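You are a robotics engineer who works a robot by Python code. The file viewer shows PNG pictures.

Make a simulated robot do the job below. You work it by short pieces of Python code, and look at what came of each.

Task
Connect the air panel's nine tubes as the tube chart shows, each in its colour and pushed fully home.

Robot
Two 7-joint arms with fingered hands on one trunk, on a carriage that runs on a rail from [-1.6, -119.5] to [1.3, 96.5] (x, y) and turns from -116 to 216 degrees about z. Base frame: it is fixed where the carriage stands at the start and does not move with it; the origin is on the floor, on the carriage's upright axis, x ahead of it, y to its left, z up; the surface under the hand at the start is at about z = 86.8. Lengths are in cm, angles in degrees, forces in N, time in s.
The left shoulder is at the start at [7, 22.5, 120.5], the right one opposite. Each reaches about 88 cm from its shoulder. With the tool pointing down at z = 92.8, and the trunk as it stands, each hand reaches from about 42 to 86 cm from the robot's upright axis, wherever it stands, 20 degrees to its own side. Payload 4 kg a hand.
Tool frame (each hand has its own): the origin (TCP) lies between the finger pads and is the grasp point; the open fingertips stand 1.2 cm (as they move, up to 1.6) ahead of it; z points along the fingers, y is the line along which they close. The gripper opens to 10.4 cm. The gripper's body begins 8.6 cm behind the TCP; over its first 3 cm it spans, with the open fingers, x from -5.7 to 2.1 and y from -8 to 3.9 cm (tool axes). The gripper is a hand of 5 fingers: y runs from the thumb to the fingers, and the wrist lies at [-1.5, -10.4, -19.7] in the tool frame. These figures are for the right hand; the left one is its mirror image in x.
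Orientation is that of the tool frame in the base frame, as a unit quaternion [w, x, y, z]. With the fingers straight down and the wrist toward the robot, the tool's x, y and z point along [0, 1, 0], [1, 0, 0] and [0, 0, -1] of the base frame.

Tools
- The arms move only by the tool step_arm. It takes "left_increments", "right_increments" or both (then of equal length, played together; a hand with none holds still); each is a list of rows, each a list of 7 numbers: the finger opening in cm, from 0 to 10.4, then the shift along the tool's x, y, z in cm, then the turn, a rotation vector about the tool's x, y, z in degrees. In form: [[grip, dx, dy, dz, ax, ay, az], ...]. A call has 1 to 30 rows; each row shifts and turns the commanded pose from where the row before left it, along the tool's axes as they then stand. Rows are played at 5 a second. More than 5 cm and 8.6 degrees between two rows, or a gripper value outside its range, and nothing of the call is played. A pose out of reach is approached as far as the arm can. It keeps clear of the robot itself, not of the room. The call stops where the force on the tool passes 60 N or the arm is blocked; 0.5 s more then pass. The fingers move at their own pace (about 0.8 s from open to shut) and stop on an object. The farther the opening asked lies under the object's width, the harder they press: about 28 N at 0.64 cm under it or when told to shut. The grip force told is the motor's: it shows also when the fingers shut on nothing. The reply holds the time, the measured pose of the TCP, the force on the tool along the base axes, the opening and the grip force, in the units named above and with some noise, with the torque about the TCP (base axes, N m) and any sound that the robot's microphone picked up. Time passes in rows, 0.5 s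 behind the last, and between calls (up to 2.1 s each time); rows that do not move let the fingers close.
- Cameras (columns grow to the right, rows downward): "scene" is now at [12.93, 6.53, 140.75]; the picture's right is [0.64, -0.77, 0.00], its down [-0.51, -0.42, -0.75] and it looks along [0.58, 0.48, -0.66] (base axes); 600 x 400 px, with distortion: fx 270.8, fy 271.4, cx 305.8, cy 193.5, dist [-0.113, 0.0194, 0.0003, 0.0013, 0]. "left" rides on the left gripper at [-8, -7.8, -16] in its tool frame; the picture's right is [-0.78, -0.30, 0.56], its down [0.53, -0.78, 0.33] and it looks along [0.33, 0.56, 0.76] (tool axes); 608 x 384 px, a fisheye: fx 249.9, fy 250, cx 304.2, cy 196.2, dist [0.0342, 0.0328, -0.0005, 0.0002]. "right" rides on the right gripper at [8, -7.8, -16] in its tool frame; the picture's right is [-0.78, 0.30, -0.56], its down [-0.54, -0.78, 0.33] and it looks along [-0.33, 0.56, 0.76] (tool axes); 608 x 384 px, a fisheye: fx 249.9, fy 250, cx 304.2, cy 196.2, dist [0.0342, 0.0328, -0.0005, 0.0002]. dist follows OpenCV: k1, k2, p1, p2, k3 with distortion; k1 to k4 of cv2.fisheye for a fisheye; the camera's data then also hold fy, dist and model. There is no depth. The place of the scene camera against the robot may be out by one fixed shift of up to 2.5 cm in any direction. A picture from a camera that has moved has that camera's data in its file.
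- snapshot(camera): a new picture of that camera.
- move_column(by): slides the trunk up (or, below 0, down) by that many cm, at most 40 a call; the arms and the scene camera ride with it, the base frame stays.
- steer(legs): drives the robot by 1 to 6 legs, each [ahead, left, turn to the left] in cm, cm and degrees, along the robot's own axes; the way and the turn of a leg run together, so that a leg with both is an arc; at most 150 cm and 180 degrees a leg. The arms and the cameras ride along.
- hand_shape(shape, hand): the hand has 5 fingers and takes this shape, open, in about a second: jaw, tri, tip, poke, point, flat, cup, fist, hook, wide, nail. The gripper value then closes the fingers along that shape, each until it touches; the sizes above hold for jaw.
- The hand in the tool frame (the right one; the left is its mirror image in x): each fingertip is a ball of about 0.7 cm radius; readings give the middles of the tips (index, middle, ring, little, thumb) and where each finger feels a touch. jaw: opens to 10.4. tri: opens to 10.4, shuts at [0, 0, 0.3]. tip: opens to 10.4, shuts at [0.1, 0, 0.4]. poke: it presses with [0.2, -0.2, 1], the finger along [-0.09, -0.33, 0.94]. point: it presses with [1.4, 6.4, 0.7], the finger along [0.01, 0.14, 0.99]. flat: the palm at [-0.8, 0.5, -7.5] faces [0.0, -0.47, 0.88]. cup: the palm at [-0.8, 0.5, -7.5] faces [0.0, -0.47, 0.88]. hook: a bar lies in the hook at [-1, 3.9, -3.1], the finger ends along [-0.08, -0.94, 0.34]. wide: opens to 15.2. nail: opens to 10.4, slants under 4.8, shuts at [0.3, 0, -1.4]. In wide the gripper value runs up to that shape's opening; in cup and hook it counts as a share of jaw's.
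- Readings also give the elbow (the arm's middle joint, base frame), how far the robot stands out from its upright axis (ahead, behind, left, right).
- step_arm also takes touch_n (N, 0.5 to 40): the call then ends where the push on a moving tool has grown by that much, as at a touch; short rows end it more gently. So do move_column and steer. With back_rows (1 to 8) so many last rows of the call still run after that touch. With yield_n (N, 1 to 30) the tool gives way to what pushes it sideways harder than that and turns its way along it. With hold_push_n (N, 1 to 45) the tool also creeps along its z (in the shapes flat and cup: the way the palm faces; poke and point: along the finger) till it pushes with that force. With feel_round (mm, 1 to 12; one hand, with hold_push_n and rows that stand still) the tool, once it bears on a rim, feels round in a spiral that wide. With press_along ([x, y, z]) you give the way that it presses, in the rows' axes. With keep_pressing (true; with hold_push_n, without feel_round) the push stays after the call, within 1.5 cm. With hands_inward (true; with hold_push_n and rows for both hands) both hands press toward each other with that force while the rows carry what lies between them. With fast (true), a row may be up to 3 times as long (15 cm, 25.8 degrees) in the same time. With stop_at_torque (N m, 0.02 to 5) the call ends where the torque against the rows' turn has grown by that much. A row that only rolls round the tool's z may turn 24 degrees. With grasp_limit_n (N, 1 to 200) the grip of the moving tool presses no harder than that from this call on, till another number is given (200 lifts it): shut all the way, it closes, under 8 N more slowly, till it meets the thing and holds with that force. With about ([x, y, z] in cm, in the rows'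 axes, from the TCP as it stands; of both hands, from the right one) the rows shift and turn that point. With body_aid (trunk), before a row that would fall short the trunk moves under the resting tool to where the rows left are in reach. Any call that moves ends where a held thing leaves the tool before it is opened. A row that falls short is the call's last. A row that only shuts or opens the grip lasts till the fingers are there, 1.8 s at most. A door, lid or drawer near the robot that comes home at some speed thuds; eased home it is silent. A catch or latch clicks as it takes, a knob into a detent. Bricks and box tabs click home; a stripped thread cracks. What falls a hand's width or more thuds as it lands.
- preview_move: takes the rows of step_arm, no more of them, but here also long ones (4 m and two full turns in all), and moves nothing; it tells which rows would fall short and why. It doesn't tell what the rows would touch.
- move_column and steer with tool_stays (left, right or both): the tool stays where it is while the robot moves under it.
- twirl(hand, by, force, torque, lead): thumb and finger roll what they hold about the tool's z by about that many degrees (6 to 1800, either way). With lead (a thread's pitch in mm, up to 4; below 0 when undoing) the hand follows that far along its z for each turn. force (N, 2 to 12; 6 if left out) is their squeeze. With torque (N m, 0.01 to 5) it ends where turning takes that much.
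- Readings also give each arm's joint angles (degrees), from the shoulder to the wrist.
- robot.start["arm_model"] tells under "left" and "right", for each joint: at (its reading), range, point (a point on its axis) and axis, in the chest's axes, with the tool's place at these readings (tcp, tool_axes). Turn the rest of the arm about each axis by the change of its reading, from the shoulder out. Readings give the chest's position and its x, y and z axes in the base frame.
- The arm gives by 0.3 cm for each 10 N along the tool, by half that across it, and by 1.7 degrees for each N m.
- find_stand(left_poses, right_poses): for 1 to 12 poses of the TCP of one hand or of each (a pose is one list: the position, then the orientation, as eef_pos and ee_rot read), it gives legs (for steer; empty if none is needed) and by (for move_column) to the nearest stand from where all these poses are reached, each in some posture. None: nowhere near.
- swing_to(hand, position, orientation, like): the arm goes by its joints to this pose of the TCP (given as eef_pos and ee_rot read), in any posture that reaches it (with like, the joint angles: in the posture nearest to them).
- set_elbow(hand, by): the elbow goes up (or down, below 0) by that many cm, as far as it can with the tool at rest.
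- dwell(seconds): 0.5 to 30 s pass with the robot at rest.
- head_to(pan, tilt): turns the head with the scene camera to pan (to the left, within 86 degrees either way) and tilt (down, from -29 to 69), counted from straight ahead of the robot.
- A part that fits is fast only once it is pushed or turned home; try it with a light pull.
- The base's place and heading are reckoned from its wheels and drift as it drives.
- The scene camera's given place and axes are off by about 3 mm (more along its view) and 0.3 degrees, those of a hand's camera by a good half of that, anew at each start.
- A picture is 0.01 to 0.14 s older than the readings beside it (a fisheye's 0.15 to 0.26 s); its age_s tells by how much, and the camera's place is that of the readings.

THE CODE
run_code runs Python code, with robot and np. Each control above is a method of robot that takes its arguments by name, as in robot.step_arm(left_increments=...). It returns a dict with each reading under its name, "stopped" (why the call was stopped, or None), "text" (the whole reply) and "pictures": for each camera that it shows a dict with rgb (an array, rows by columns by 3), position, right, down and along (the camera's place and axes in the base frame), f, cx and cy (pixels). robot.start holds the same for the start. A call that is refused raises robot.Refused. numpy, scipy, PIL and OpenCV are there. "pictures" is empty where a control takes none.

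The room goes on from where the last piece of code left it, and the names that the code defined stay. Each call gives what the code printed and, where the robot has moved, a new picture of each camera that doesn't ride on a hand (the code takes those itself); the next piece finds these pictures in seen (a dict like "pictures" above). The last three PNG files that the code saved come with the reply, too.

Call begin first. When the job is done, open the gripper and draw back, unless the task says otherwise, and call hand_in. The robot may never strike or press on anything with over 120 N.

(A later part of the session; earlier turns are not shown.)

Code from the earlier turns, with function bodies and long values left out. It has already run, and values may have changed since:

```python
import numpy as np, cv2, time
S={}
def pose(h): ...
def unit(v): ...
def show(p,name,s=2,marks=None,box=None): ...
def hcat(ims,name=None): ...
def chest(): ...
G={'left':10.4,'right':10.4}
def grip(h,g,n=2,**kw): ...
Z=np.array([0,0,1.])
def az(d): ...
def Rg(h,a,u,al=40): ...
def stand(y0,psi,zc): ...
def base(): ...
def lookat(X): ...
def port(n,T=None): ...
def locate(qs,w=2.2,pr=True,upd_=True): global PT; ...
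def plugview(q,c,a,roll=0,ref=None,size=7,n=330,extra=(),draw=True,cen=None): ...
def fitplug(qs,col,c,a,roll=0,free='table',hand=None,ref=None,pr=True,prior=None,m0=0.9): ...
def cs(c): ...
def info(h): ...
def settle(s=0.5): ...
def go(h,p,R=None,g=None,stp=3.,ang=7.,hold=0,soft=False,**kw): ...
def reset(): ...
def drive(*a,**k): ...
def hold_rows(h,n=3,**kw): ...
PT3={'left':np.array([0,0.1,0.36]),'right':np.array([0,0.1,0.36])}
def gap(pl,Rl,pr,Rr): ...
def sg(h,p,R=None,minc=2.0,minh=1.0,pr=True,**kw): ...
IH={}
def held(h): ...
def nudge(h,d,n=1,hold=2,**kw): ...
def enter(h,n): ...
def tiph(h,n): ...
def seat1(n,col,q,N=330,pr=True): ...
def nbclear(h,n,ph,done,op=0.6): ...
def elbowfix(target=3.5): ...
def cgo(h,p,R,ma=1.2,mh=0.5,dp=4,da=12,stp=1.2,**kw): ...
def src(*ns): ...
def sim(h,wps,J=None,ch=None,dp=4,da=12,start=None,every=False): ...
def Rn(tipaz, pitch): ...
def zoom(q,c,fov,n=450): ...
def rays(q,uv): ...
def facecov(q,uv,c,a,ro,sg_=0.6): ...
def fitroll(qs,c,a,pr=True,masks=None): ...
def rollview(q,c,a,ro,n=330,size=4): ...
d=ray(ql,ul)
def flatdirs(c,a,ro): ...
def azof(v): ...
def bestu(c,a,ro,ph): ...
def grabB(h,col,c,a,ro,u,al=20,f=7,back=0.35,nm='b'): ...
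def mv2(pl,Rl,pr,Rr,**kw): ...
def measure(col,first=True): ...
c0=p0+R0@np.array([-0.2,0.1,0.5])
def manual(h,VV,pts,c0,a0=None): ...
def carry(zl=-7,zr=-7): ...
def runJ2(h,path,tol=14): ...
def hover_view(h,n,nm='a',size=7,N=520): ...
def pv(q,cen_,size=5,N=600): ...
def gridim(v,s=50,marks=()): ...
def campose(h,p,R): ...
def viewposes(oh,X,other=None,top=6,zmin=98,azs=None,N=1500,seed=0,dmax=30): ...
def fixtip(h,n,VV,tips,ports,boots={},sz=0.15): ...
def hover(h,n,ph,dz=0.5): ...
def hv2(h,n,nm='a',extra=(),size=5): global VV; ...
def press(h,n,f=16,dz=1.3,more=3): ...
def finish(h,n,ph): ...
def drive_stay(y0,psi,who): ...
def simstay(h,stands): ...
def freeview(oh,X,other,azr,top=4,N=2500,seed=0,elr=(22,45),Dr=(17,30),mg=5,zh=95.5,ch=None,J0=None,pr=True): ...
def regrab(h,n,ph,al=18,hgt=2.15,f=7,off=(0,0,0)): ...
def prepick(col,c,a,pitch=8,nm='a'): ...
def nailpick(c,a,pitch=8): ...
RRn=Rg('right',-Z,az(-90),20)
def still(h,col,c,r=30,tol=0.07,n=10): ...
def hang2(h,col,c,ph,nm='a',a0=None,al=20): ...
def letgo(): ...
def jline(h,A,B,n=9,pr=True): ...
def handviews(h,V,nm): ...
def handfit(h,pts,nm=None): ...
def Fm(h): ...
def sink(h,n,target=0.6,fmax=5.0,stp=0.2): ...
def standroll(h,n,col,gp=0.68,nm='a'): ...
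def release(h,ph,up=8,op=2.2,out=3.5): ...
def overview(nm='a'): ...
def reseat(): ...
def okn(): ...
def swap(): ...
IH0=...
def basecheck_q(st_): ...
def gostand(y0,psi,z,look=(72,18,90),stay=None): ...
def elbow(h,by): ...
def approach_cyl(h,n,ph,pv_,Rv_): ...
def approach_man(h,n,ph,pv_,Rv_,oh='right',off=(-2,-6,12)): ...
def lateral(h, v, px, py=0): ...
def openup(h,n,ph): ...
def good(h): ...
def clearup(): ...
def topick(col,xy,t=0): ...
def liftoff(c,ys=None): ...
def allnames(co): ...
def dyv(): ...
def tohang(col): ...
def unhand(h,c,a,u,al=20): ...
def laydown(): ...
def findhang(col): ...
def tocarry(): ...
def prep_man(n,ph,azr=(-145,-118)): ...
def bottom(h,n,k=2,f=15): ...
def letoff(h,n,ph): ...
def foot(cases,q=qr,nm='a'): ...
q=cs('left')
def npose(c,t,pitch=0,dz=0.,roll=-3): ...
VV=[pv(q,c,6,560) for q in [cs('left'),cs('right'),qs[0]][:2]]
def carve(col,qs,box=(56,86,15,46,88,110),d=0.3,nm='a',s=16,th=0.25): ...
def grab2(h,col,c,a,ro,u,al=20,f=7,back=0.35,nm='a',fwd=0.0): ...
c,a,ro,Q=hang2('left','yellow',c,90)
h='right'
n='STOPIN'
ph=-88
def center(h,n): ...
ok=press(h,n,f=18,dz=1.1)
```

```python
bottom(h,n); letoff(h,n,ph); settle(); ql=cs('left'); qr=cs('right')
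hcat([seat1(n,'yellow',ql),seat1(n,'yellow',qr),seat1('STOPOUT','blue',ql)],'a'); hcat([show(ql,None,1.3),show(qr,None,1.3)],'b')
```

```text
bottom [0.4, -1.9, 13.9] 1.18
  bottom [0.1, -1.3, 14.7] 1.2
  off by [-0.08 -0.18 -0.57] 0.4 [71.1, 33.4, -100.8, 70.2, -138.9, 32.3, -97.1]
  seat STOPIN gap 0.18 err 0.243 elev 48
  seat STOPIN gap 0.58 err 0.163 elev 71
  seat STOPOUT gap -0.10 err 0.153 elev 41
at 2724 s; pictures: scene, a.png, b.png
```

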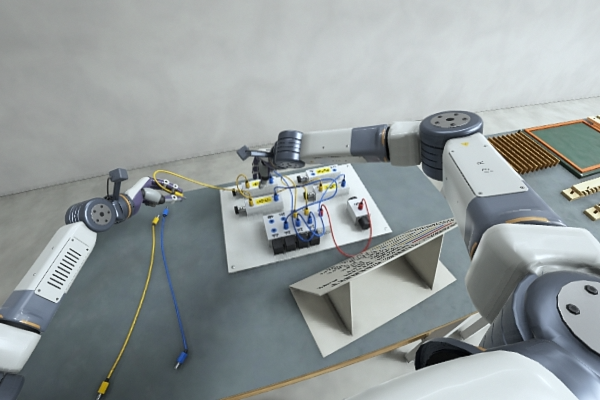

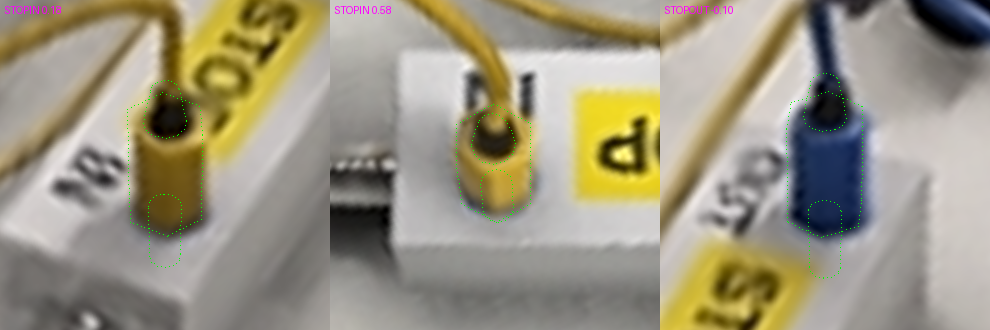

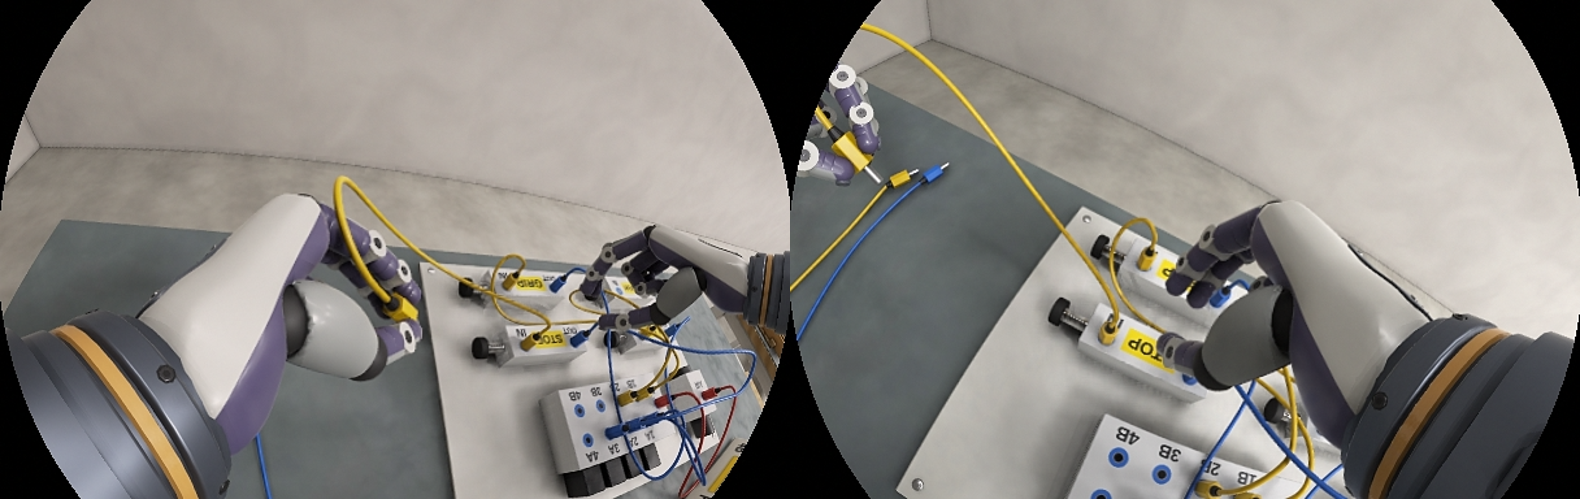

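```python
p,R=pose('right'); sg('right',p+[-1,-3,10],R,touch_n=5,pr=False); sg('right',[68,18,118],RRn)
sg('left',[67,46,110],Rg('left',-Z,az(90),30)); info('left')
gostand(6,8,133,look=(66,22,90),stay='left'); h='left'; n='3B'; ph=55
print([ (f_,np.round(nbclear(h,n,f_,['2A','2B','1A','1B','P','3A']),2).tolist()) for f_ in (40,50,60,70,80,90)])
VA=prep_man(n,ph)
```

```text
right at [ 67.9  18.3 118.1] arm clr 17.8 chart marg 46 [  95.   65.  -94.   98. -105.   52. -122.]
  left at [ 66.9  46.1 110. ] arm clr 28.0 table marg 42 [ 64.  20. -61.  77.  58. -56.  48.]
  left w 0.44 gf 4.9 F [0.7, -0.1, -0.6] tips [-0.95, 0.99, 0.43] [0.02, -1.12, 0.26] touch [[-0.51, 0.7, 0.41], [0.41, 0.75, 0.45], None, None, [-0.01, -0.46, 0.26]]
  base clr 11.1
base [ 0.28 36.19  8.1 ] chest [0.45, 36.12, 134.1]
base [0.17 5.85 8.3 ] chest [0.17, 5.61, 133.88]
[(40, [0.65, 1.22]), (50, [0.95, 1.53]), (60, [0.68, 1.29]), (70, [0.33, 0.79]), (80, [-0.13, 0.29]), (90, [-0.45, -0.22])]
  left at [ 64.5  25.8 109.2] arm clr 15.7 chart marg 49 [ 64.  30. -53.  71.  82. -66. -10.]
  left w 0.28 gf 7.1 F [-0.2, 0.6, 0.0] tips [-1.02, 0.96, 0.43] [-0.02, -1.06, 0.31] touch [[-0.62, 0.68, 0.29], [0.55, 0.65, 0.5], None, None, [0.06, -0.42, 0.31]]
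   [64.6 25.6 91.9] err 0.0 marg 46 arm 10.3 chart hand -0.2 manif [ 52.  23. -54.  54.  83. -52. -28.]
   [ 71.  15. 104.] z [ 0.6 -0.2 -0.8] az -136 el 50 D 26 arm 13.2 gap 5.4 [  87.   17. -109.   78. -144.   38. -154.]
   [ 68.  15. 102.] z [ 0.4  0.2 -0.9] az -129 el 45 D 28 arm 8.9 gap 5.6 [  76.   27.  -99.   80. -147.   17. -141.]
   [ 66.  16. 101.] z [ 0.3  0.2 -0.9] az -139 el 47 D 28 arm 8.1 gap 5.2 [  76.   26.  -99.   86. -153.   30. -126.]
at 2751 s; pictures: scene, a.png
```

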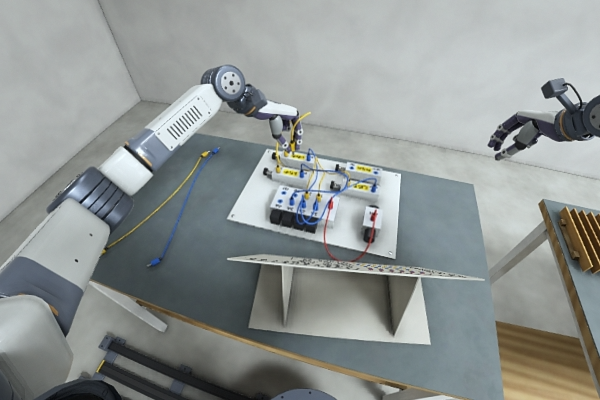

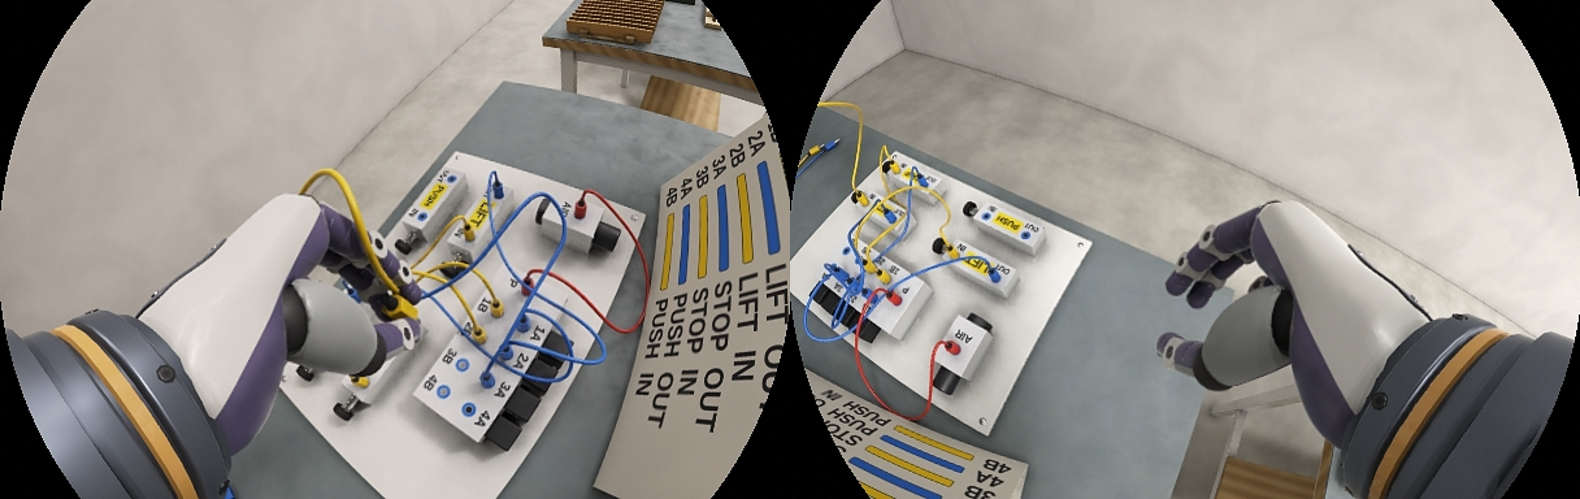

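```python
hold_rows('left',1,grasp_limit_n=5.5); approach_man(h,n,ph,*VA[0])
```

```text
right at [ 70.7  14.7 103.8] arm clr 12.5 chart marg 18 [  86.   17. -108.   78. -145.   39. -154.]
panel [-0.1   0.12 -0.14] 11 rms 0.106
  left w 0.31 gf 5.0 F [-0.7, -0.7, 0.0] tips [-1.04, 0.91, 0.47] [-0.02, -1.06, 0.31] touch [[-0.62, 0.69, 0.45], [0.5, 0.55, 0.57], None, None, [0.01, -0.48, 0.3]]
at 2770 s; pictures: scene, a.png, b.png
```

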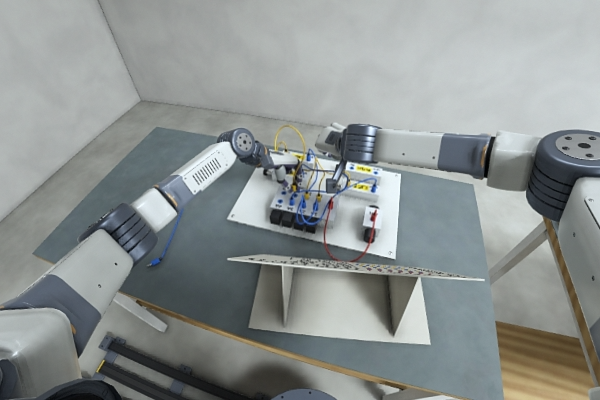

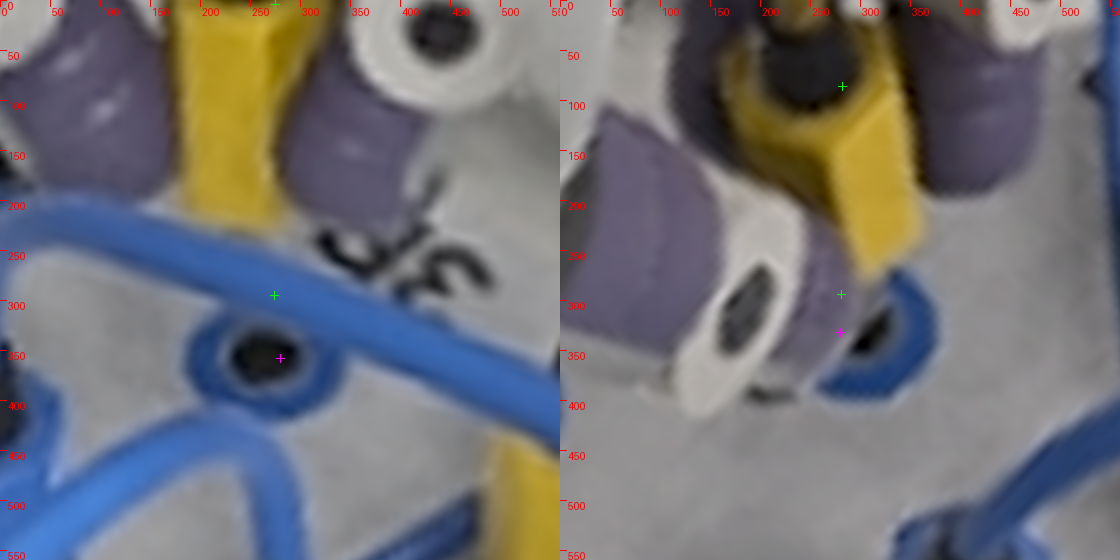

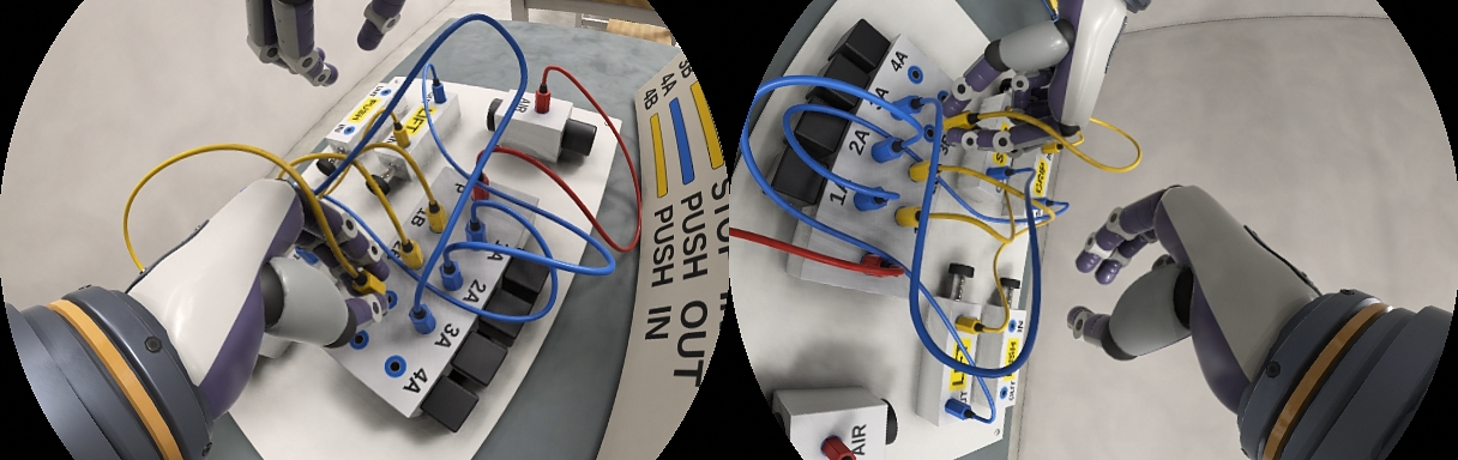

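```python
fixtip(h,n,VV,{0:(226,298)},{0:(265,358),1:(297,327)},{0:(250,-25),1:(247,78)},sz=0.3)
hover(h,n,ph,0.3); center(h,n); hv2(h,n)
```

```text
tip moved [-0.21  0.22 -0.04] boot [ 0.2   0.35 -0.07] tip-port [-0.27  0.23  0.9 ] tilt [-0.11 -0.03] res [0.0, 0.0, -0.6, 0.3, 0.3, -0.6]
  left w 0.31 gf 5.2 F [0.4, 0.0, 0.4] tips [-1.04, 0.91, 0.47] [-0.02, -1.06, 0.31] touch [[-0.54, 0.7, 0.35], [0.44, 0.53, 0.53], None, None, [-0.02, -0.34, 0.3]]
at 2774 s; pictures: scene, a.png
```

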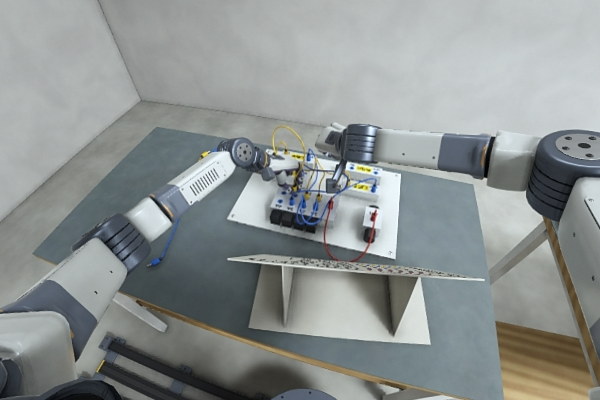

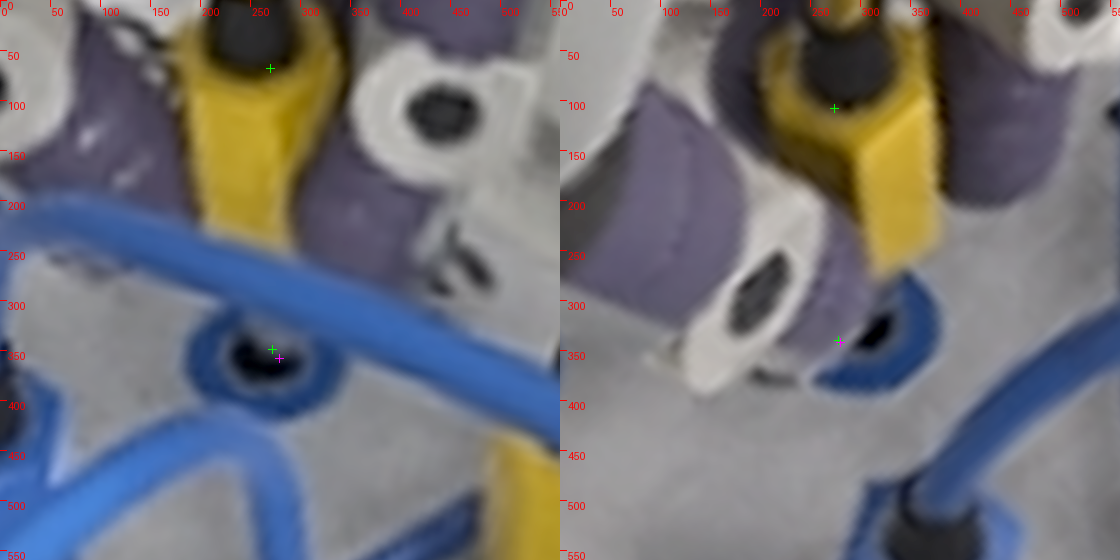

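```python
fixtip(h,n,VV,{0:(268,328)},{0:(265,358),1:(298,325)},{0:(253,50),1:(288,76)},sz=0.3)
c,a=held(h); e=port(n)-(c+2.5*a); nudge(h,[0.7*e[0],0.7*e[1],0],hold=3)
enter(h,n); print(sink(h,n,0.85)); hv2(h,n); print(tiph(h,n))
```

```text
tip moved [0.16 0.02 0.16] boot [0.03 0.04 0.15] tip-port [0.08 0.04 0.32] tilt [ 0.03 -0.01] res [-0.0, 0.0, 0.2, 0.1, -0.2, 0.2]
STOP stopped in row 13 (left hand): the force on the tool changed by as much as was asked; the commanded pose now lies on the row's line, as far along as the tool got
  depth 0.28 F [0.2, 0.7, -0.5] w 0.31 gf 5.6
   sink 0.31 [-0.1  1.6  2.8] 0.32
   sink 0.50 [-0.8 -0.1  4.1] 0.33
   sink 0.61 [-1.  -0.6  2.7] 0.33
   sink 0.76 [-0.7 -0.1  4.8] 0.34
   sink 0.85 [-0.9  0.5  6. ] 0.36
False
  left w 0.36 gf 5.4 F [-0.9, 0.5, 6.0] tips [-1.05, 1.0, 0.42] [0.0, -0.96, 0.26] touch [[-0.61, 0.72, 0.45], [0.52, 0.62, 0.41], None, None, [0.01, -0.39, 0.31]]
1.32521048033054
at 2783 s; pictures: scene, a.png
```

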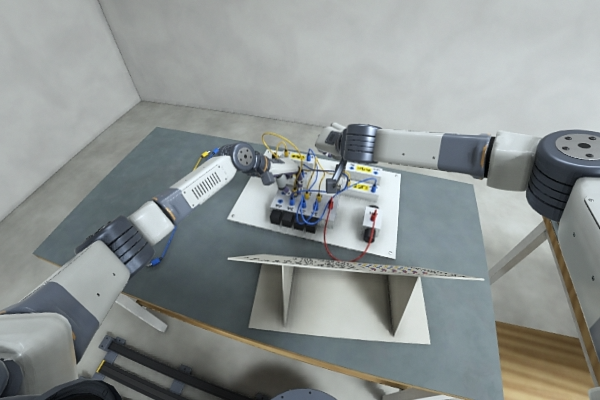

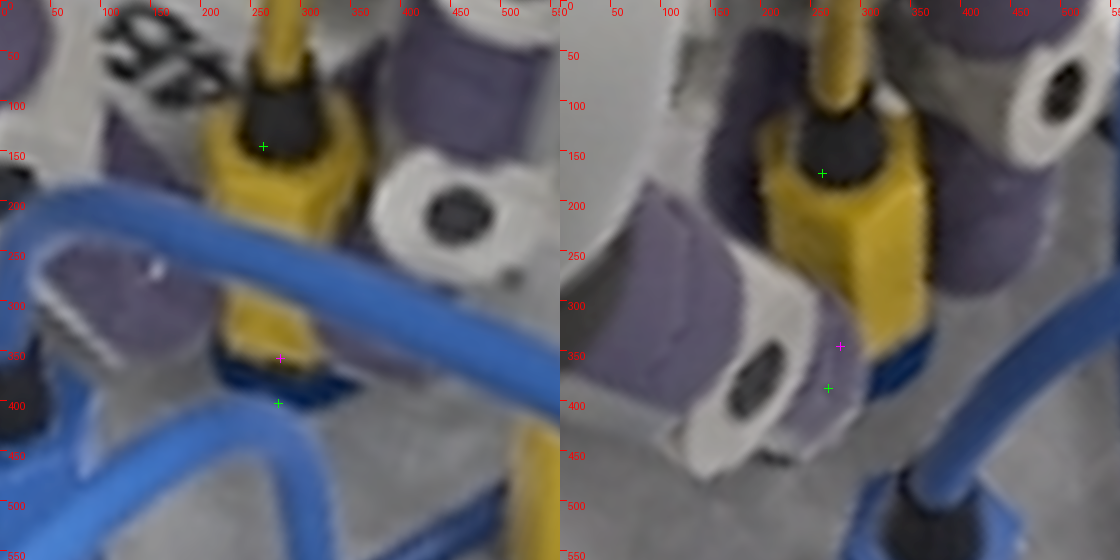

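```python
openup(h,n,ph); nudge(h,[0,0,0.5],hold=2); settle(); print(standroll(h,n,'yellow'))
```

```text
view 0 n 240 best 36.0 contrast 2.66
  off [ 0.1  -0.05  0.07] flats toward [84, 24]
   view 0 n 184 best 21.0 contrast 1.01
  off [ 0.07 -0.05  0.01] flats toward [39, 99]
[np.float64(36.0), np.float64(21.0)]
at 2789 s; pictures: scene, a.png
```

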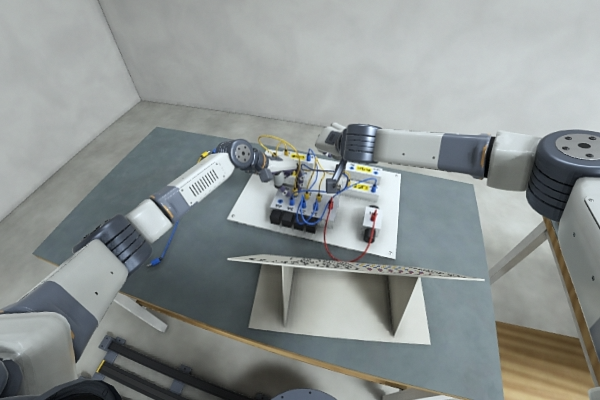

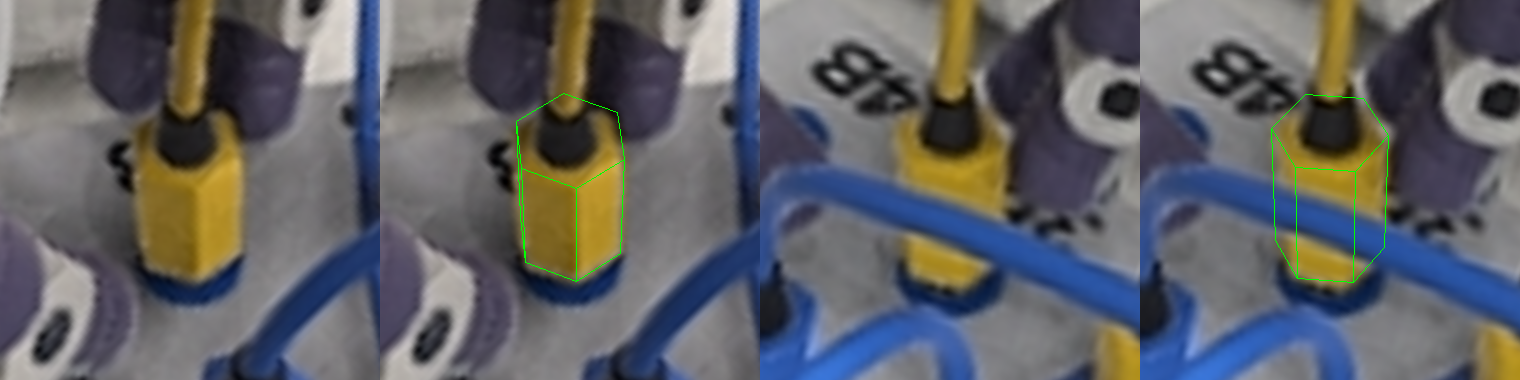

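```python
IH['left']=IH0['left']
print([ (f_,np.round(nbclear(h,n,f_,['2A','2B','1A','1B','P','3A']),2).tolist()) for f_ in (25,30,35,40,80)])
f_=34; R=Rg(h,-Z,az(f_),18); p=port(n)+2.3*Z-R@PT3[h]; sim(h,[(p,R),(p-1.2*Z,R),(p+8*Z+3.5*az(f_),R)]); print(gap(p,R,*pose('right')))
print(stand(6,8,134)[0]); sim(h,[(p,R),(p-1.2*Z,R),(p+8*Z+3.5*az(f_),R)],ch=stand(8,-4,134))
```

```text
[(25, [0.55, 0.73]), (30, [0.6, 0.88]), (35, [0.67, 1.01]), (40, [0.76, 1.15]), (80, [-0.01, 0.24])]
[64.6 25.6 93.4] arm 6.6 hand 1.2 marg 19 err 0.00 [ 65.   9. -53.  21.  93. -73. -61.] elbow [ 34.  37. 120.] wrist [ 65.  38. 112.]
[64.6 25.6 92.2] arm 5.8 hand 0.0 marg 12 err 0.00 [ 66.   6. -52.  14.  93. -73. -65.] elbow [ 35.  35. 120.] wrist [ 65.  38. 110.]
[ 67.5  27.5 101.4] arm 7.3 hand 3.1 marg 5 err 0.28 [ 76.   4. -52.   7.  94. -79. -65.] elbow [ 37.  35. 126.] wrist [ 67.  40. 120.]
4.763951645071845
[  0.08   6.   134.  ]
[64.6 25.6 93.4] arm 10.8 hand 1.2 marg 47 err 0.00 [ 52.  32. -49.  52.  93. -68. -46.] elbow [ 34.  45. 117.] wrist [ 65.  38. 112.]
[64.6 25.6 92.2] arm 10.3 hand 0.0 marg 48 err 0.00 [ 51.  31. -49.  50.  93. -67. -47.] elbow [ 34.  44. 116.] wrist [ 65.  38. 110.]
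[ 67.5  27.5 101.4] arm 11.0 hand 3.1 marg 39 err 0.00 [ 60.  32. -49.  49.  94. -76. -44.] elbow [ 36.  45. 121.] wrist [ 68.  40. 120.]
at 2789 s; pictures: none, as the robot has not moved
```

```python
b=base(); zc=chest()[0][2]
for k in ('left','right'): simstay(k,[(b[1],b[2],zc),(b[1],-3,zc)])
```

```text
(np.float64(5.85), -3, np.float64(133.1)) arm 12.4 marg 51 err 0.00 [ 40.  43. -47.  77.  79. -45. -19.]
(np.float64(5.85), -3, np.float64(133.1)) arm 11.9 marg 7 err 0.00 [  86.   -0. -109.   64. -134.   32. -165.]
at 2789 s; pictures: none, as the robot has not moved
```

```python
p,R=pose('right'); sg('right',p+[-1,-1,12],R,touch_n=4,pr=False); sg('right',[69,6,118],RRn,pr=False)
gostand(b[1],-3,133,look=(66,22,90),stay='left'); settle()
q=cs('left'); c0=port(n)+1.78*Z; d=unit(c0-q['position'])
c,a,_=fitplug([q],'yellow',c0,-Z,free='all',prior=lambda cc,aa:np.r_[aa[:2]*40,((cc-c0)@d)*20,(cc-c0)*1.5],pr=False); ro=fitroll([q],c,-Z); print(c-c0,[round(azof(v)) for v in bestu(c,-Z,ro,40)[:2]])
hcat([rollview(q,c,-Z,ro,size=5,n=380)],'a')
```

```text
base clr 0.7
Traceback (most recent call last):
  File "code351", line 2, in <module>
    gostand(b[1],-3,133,look=(66,22,90),stay='left'); settle()
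    ~~~~~~~^^^^^^^^^^^^^^^^^^^^^^^^^^^^^^^^^^^^^^^^^
  File "code239", line 8, in gostand
    m=min(basecheck_q(path),basecheck_q(path2)); print('  base clr %.1f'%m); assert m>3.5,m
                                                                                    ^^^^^
AssertionError: 0.6634038142333114
at 2799 s; pictures: scene
```

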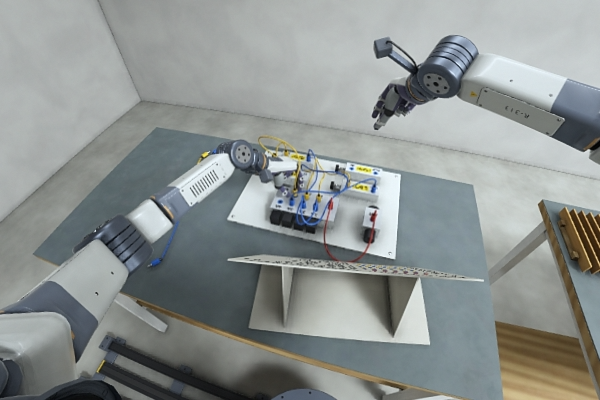

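```python
p,R=pose('left'); go('left',p+1.5*Z+1.2*az(ph),R,stp=0.5,touch_n=5,hold=1)
drive(b[1],-3,tool_stays='left'); reset(); lookat([66,22,90]); settle()
q=cs('left'); c0=port(n)+1.78*Z; d=unit(c0-q['position'])
c,a,_=fitplug([q],'yellow',c0,-Z,free='all',prior=lambda cc,aa:np.r_[aa[:2]*40,((cc-c0)@d)*20,(cc-c0)*1.5],pr=False); ro=fitroll([q],c,-Z); print(c-c0,[round(azof(v)) for v in bestu(c,-Z,ro,40)[:2]])
hcat([rollview(q,c,-Z,ro,size=5,n=380)],'a')
```

```text
base [ 0.19  5.52 -3.1 ] chest [0.22, 5.8, 133.33]
   view 0 n 193 best 36.0 contrast 3.00
[ 0.06 -0.02  0.03] [24, 84]
at 2805 s; pictures: scene, a.png
```

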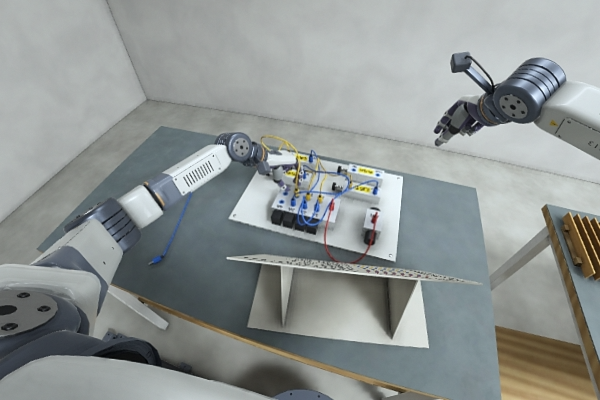

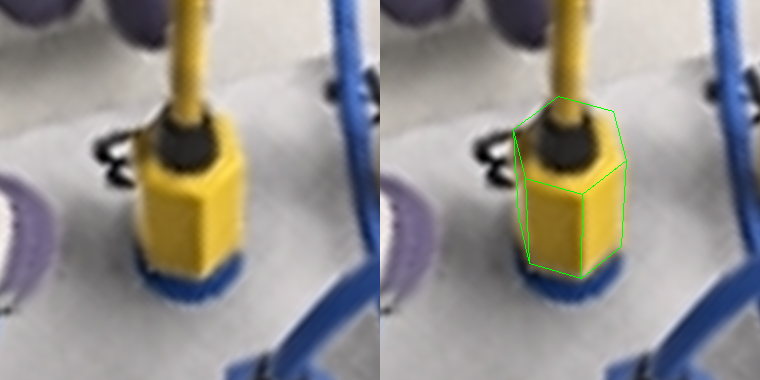

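```python
ph=29; R=Rg(h,-Z,az(ph),18); p=port(n)+[0.06,-0.02,0]+2.3*Z-R@PT3[h]
sg(h,p+2.0*Z+0.8*az(ph),R,stp=0.5,ang=4,touch_n=5,minh=0.3)
regrab(h,n,ph,hgt=2.25,off=(0.06,-0.02,0)); q=cs(h); hcat([plugview(q,*held(h),0,n=450,size=6)],'a'); print(tiph(h,n))
```

```text
left at [65.3 25.9 95.5] arm clr 8.3 chart marg 38 [ 56.  29. -47.  44.  93. -76. -54.]
  left w 0.54 gf 6.8 F [0.2, -1.5, 1.3] tips [-0.91, 0.85, 0.52] [-0.03, -1.16, 0.3] touch [[-0.61, 0.53, 0.46], [0.6, 0.56, 0.7], None, None, [-0.02, -0.74, 0.26]]
2.116956841687198
at 2812 s; pictures: scene, a.png
```

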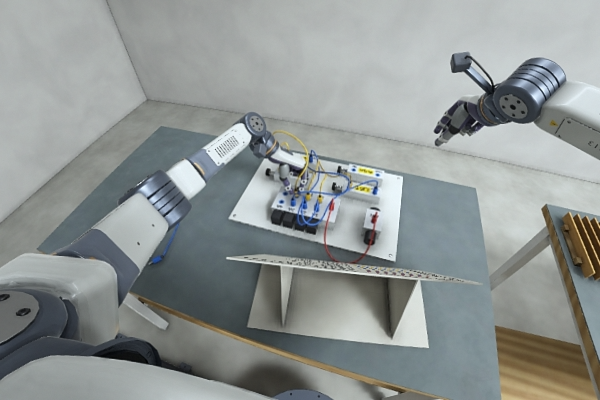

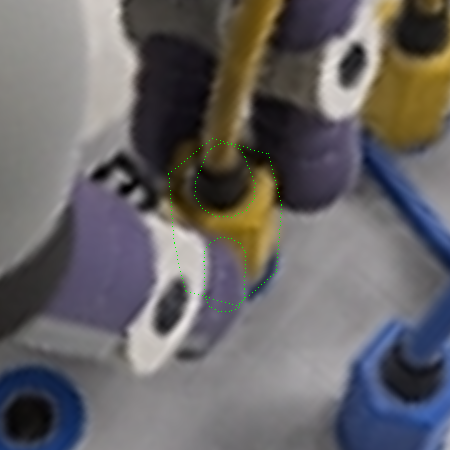

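```python
ok=press(h,n,f=18,dz=1.1); print(ok); info(h); q=cs(h); hcat([plugview(q,*held(h),0,n=450,size=6)],'a')
```

```text
SOUND: heard: snap
  shove: tips 2.12 -> 1.76 F [1.4, -0.6, 9.2] w 0.43 gf 18.1
True
  left w 0.43 gf 18.1 F [1.4, -0.6, 9.2] tips [-1.02, 0.66, 0.31] [0.04, -1.11, 0.2] touch [[-0.81, 0.36, 0.32], [0.51, 0.69, 0.68], None, None, [0.11, -0.57, 0.14]]
at 2813 s; pictures: scene, a.png
```

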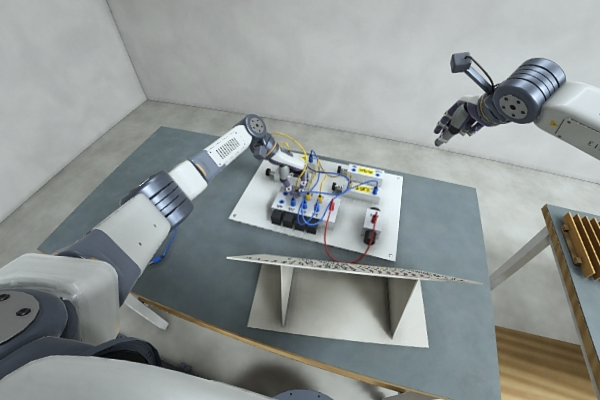

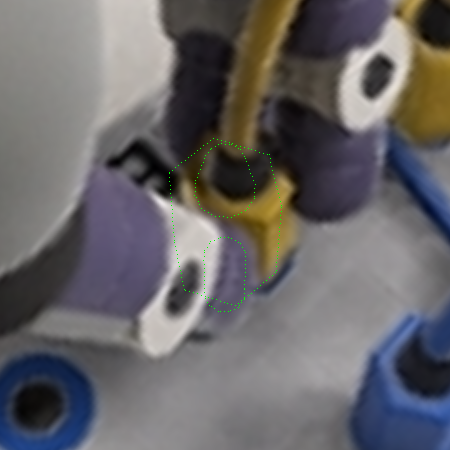

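```python
bottom(h,n,k=3); letoff(h,n,ph); settle(); ql=cs('left'); print(S['left_ft_force'])
hcat([seat1(n,'yellow',ql),show(ql,None,1.2),zoom(cs('scene'),[68,27,98],35,460)],'a')
```

```text
bottom [-0.8, 0.1, 12.2] 1.69
  bottom [0.4, -2.1, 11.8] 1.65
  bottom [-2.1, -0.3, 15.6] 1.48
  off by [-0.14  0.33 -0.58] 0.3 [59.6, 25.9, -45.7, 34.4, 91.8, -78.0, -58.8]
[-1.0, -0.7, 0.1]
  seat 3B gap 0.70 err 0.179 elev 74
at 2827 s; pictures: scene, a.png
```

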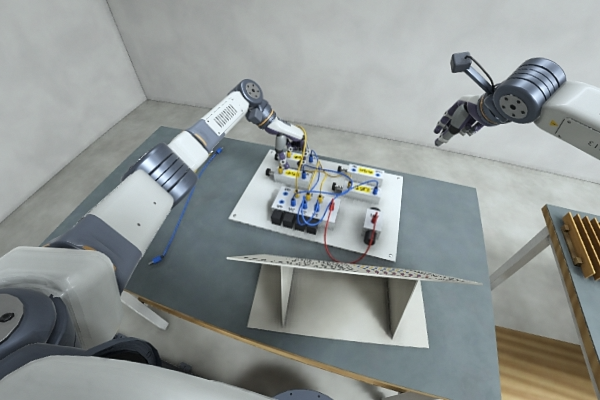

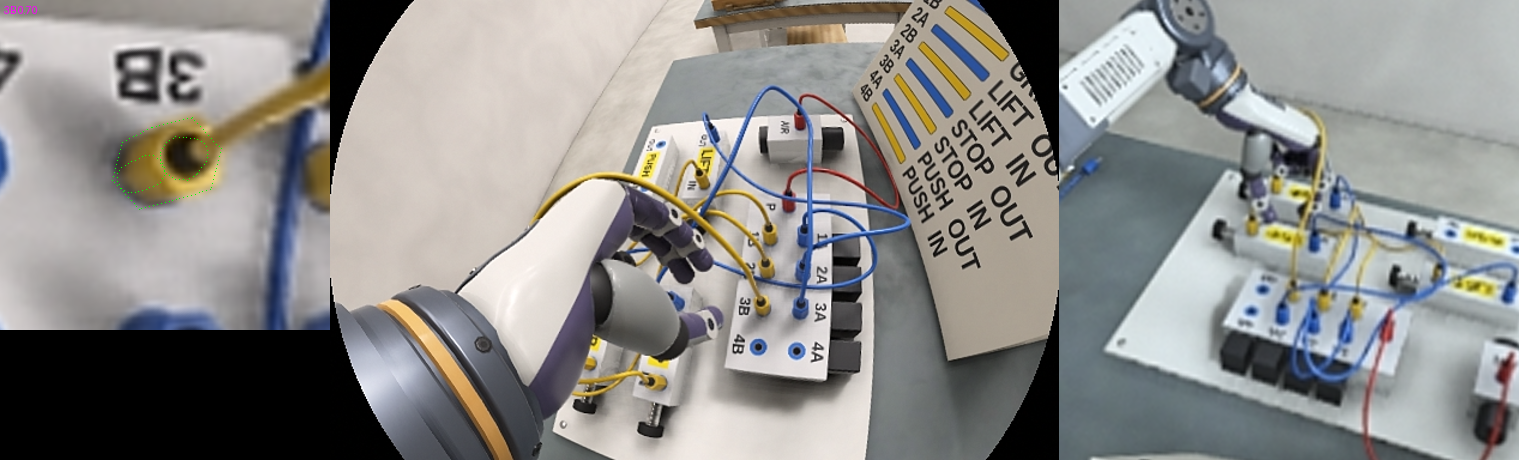

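```python
p,R=pose('left'); sg('left',[63,33,102],Rg('left',-Z,az(50),18),stp=0.7,touch_n=4); ims=[zoom(cs('scene'),[68,27,98],35,460)]
sg('left',[60,42,104],Rg('left',-Z,az(80),30),stp=0.8,touch_n=4); settle(); ql=cs('left')
hcat(ims+[seat1(n,'yellow',ql),seat1('3A','blue',ql),show(ql,None,1.2)],'a')
```

```text
left at [ 63.   32.9 102. ] arm clr 15.6 chart marg 46 [ 48.  48. -41.  71.  91. -69. -26.]
  left at [ 60.   42.  104.1] arm clr 20.8 chart marg 60 [ 32.  64. -30.  81.  99. -55.  -3.]
  seat 3B gap 0.74 err 0.148 elev 54
  seat 3A gap 0.62 err 0.165 elev 56
at 2836 s; pictures: scene, a.png
```

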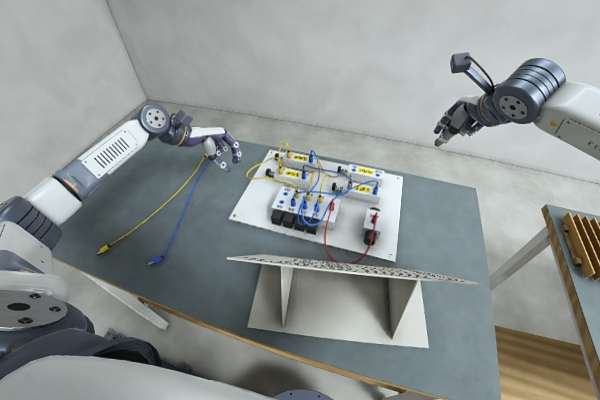

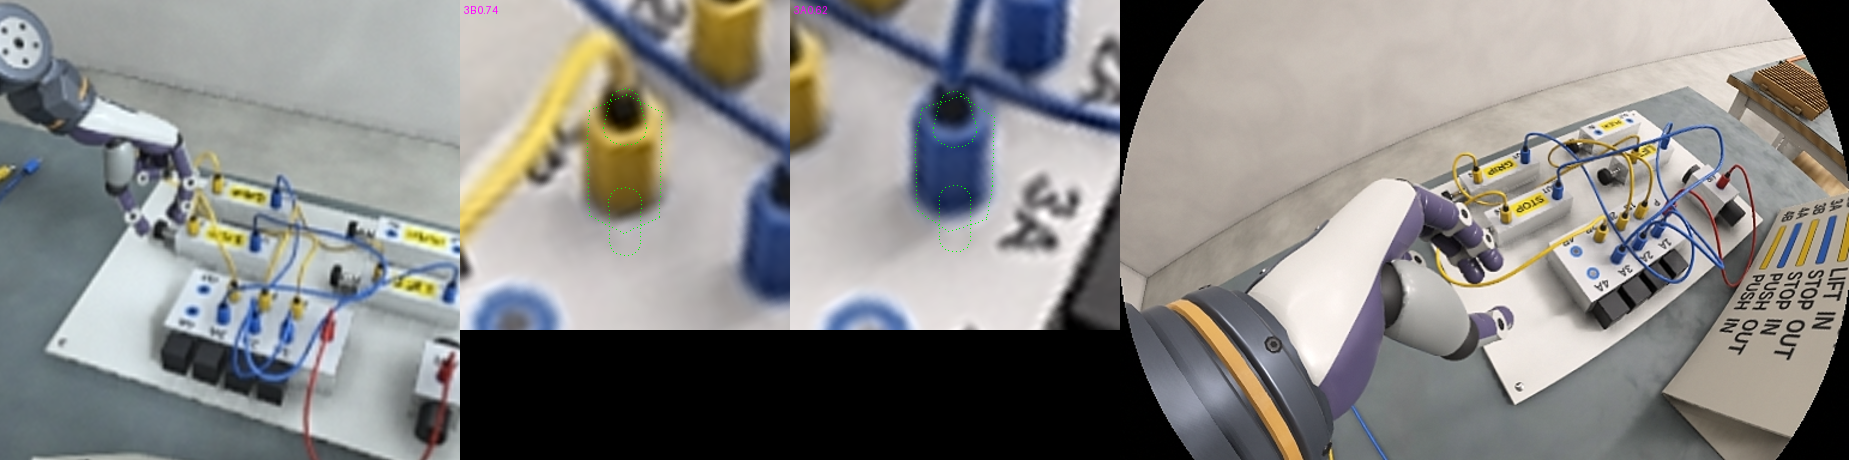

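```python
sg('left',[62,46,112],Rg('left',-Z,az(95),30),pr=False); sg('right',[68,0,113],Rg('right',-Z,az(-80),15),pr=False); settle(); q3=cs('left'); q2=cs('right'); locate([q3,q2])
g=carve('yellow',[(q3,3),(q2,3),(cs('scene'),5)],box=(56,88,15,52,86,110)); overview('b')
```

```text
panel [ 0.11 -0.08 -0.09] 2 rms 0.024
at 2839 s; pictures: scene, a.png, b.png
```

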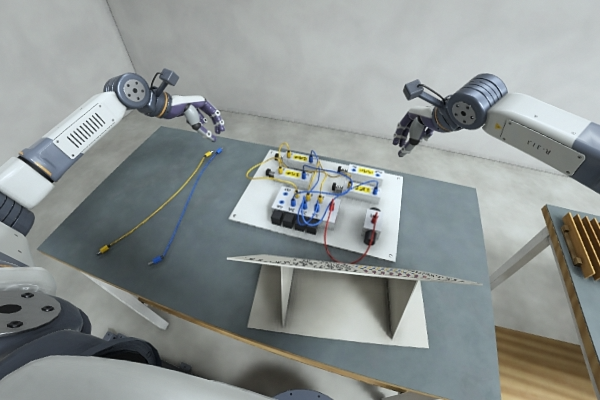

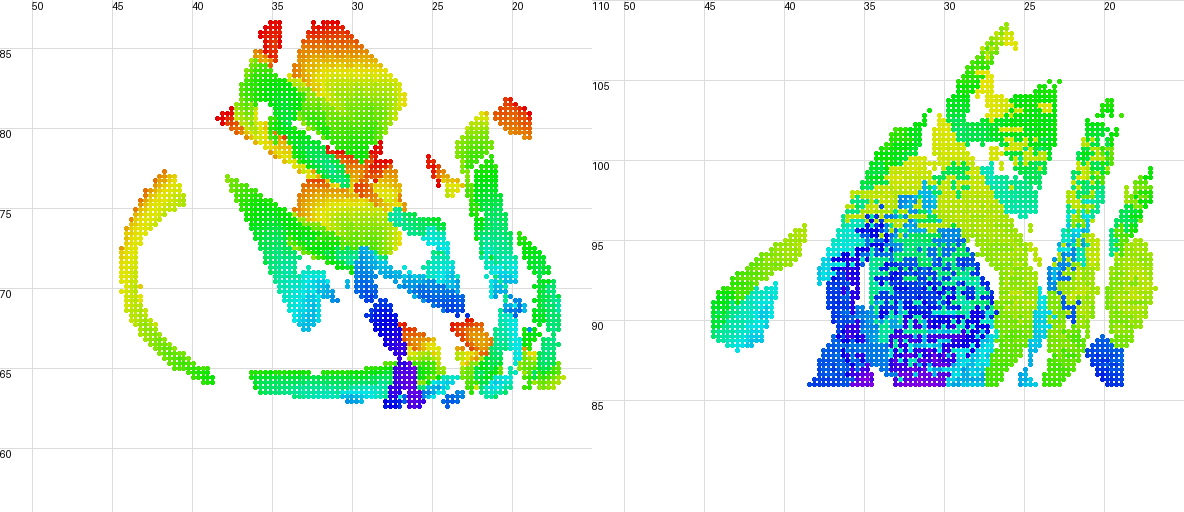

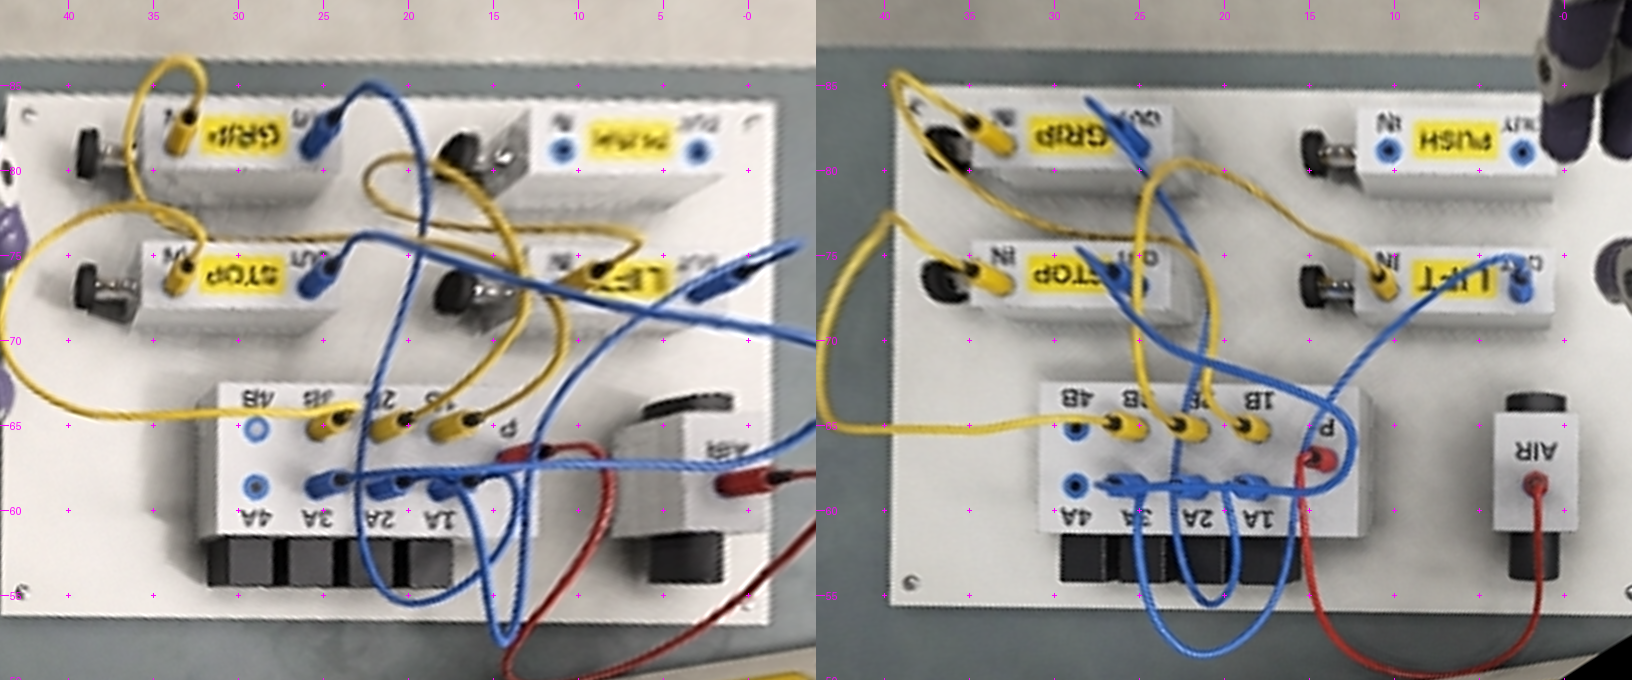

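```python
Ra=Rg('left',-Z,az(78),5); Rb=Rg('left',-Z,az(55),5); Rc=Rg('left',-Z,az(42),5)
W=[([64.2,37.5,103],Ra),([64.2,37.5,93.2],Ra),([65,37.5,100],Ra),([67,34,104.5],Rb),([69,28,106],Rc),([71,22,104.5],Rc),([72.5,17.5,102],Rc),([71.5,19.5,114],Rc)]
sim('left',W); sg('right',[68,-12,115],Rg('right',-Z,az(-80),25),pr=False); grip('left',5.0,1,grasp_limit_n=3)
sg('left',*W[0],pr=False); settle(); X=np.array([64.2,37.5,95.5]); ims=[zoom(cs('left'),X,40,450)]
sg('left',*W[1],stp=0.8,touch_n=4); ims.append(zoom(cs('left'),X,40,450))
G['left']=0.; hold_rows('left',6,grasp_limit_n=3); info('left'); ims.append(zoom(cs('left'),X,40,450)); ims.append(zoom(cs('right'),X,20,450)); hcat(ims,'a')
```

```text
[ 64.2  37.5 103. ] arm 19.2 hand 12.2 marg 55 err 0.00 [ 45.  57. -44.  89.  63. -58.  16.] elbow [ 25.  55. 120.] wrist [ 55.  43. 123.]
[64.2 37.5 93.2] arm 17.7 hand 4.9 marg 57 err 0.00 [ 39.  52. -47.  81.  59. -47.  12.] elbow [ 25.  53. 117.] wrist [ 55.  43. 113.]
[ 65.   37.5 100. ] arm 18.2 hand 6.8 marg 59 err 0.00 [ 44.  54. -45.  85.  62. -55.  14.] elbow [ 25.  54. 119.] wrist [ 55.  43. 120.]
[ 67.   34.  104.5] arm 16.6 hand 10.8 marg 52 err 0.00 [ 54.  48. -46.  75.  79. -63. -17.] elbow [ 30.  51. 121.] wrist [ 60.  43. 124.]
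[ 69  28 106] arm 13.6 hand 13.4 marg 46 err 0.00 [ 61.  39. -48.  66.  82. -69. -29.] elbow [ 34.  47. 121.] wrist [ 64.  38. 126.]
[ 71.   22.  104.5] arm 10.8 hand 12.8 marg 47 err 0.00 [ 63.  31. -51.  61.  78. -66. -27.] elbow [ 36.  43. 121.] wrist [ 66.  32. 124.]
[ 72.5  17.5 102. ] arm 8.1 hand 10.3 marg 47 err 0.00 [ 63.  24. -53.  53.  76. -63. -27.] elbow [ 38.  39. 120.] wrist [ 68.  27. 122.]
[ 71.5  19.5 114. ] arm 9.3 hand 13.3 marg 41 err 0.00 [ 72.  29. -51.  62.  78. -74. -20.] elbow [ 38.  41. 125.] wrist [ 67.  29. 134.]
  left at [64.2 37.2 93.2] arm clr 16.8 chart marg 63 [ 39.  52. -47.  81.  59. -47.  12.]
  left w 0.01 gf 3.5 F [-0.1, -0.2, -0.2] tips [-0.85, 0.49, 0.37] [0.0, -0.44, 0.36] touch None
at 2851 s; pictures: scene, a.png
```

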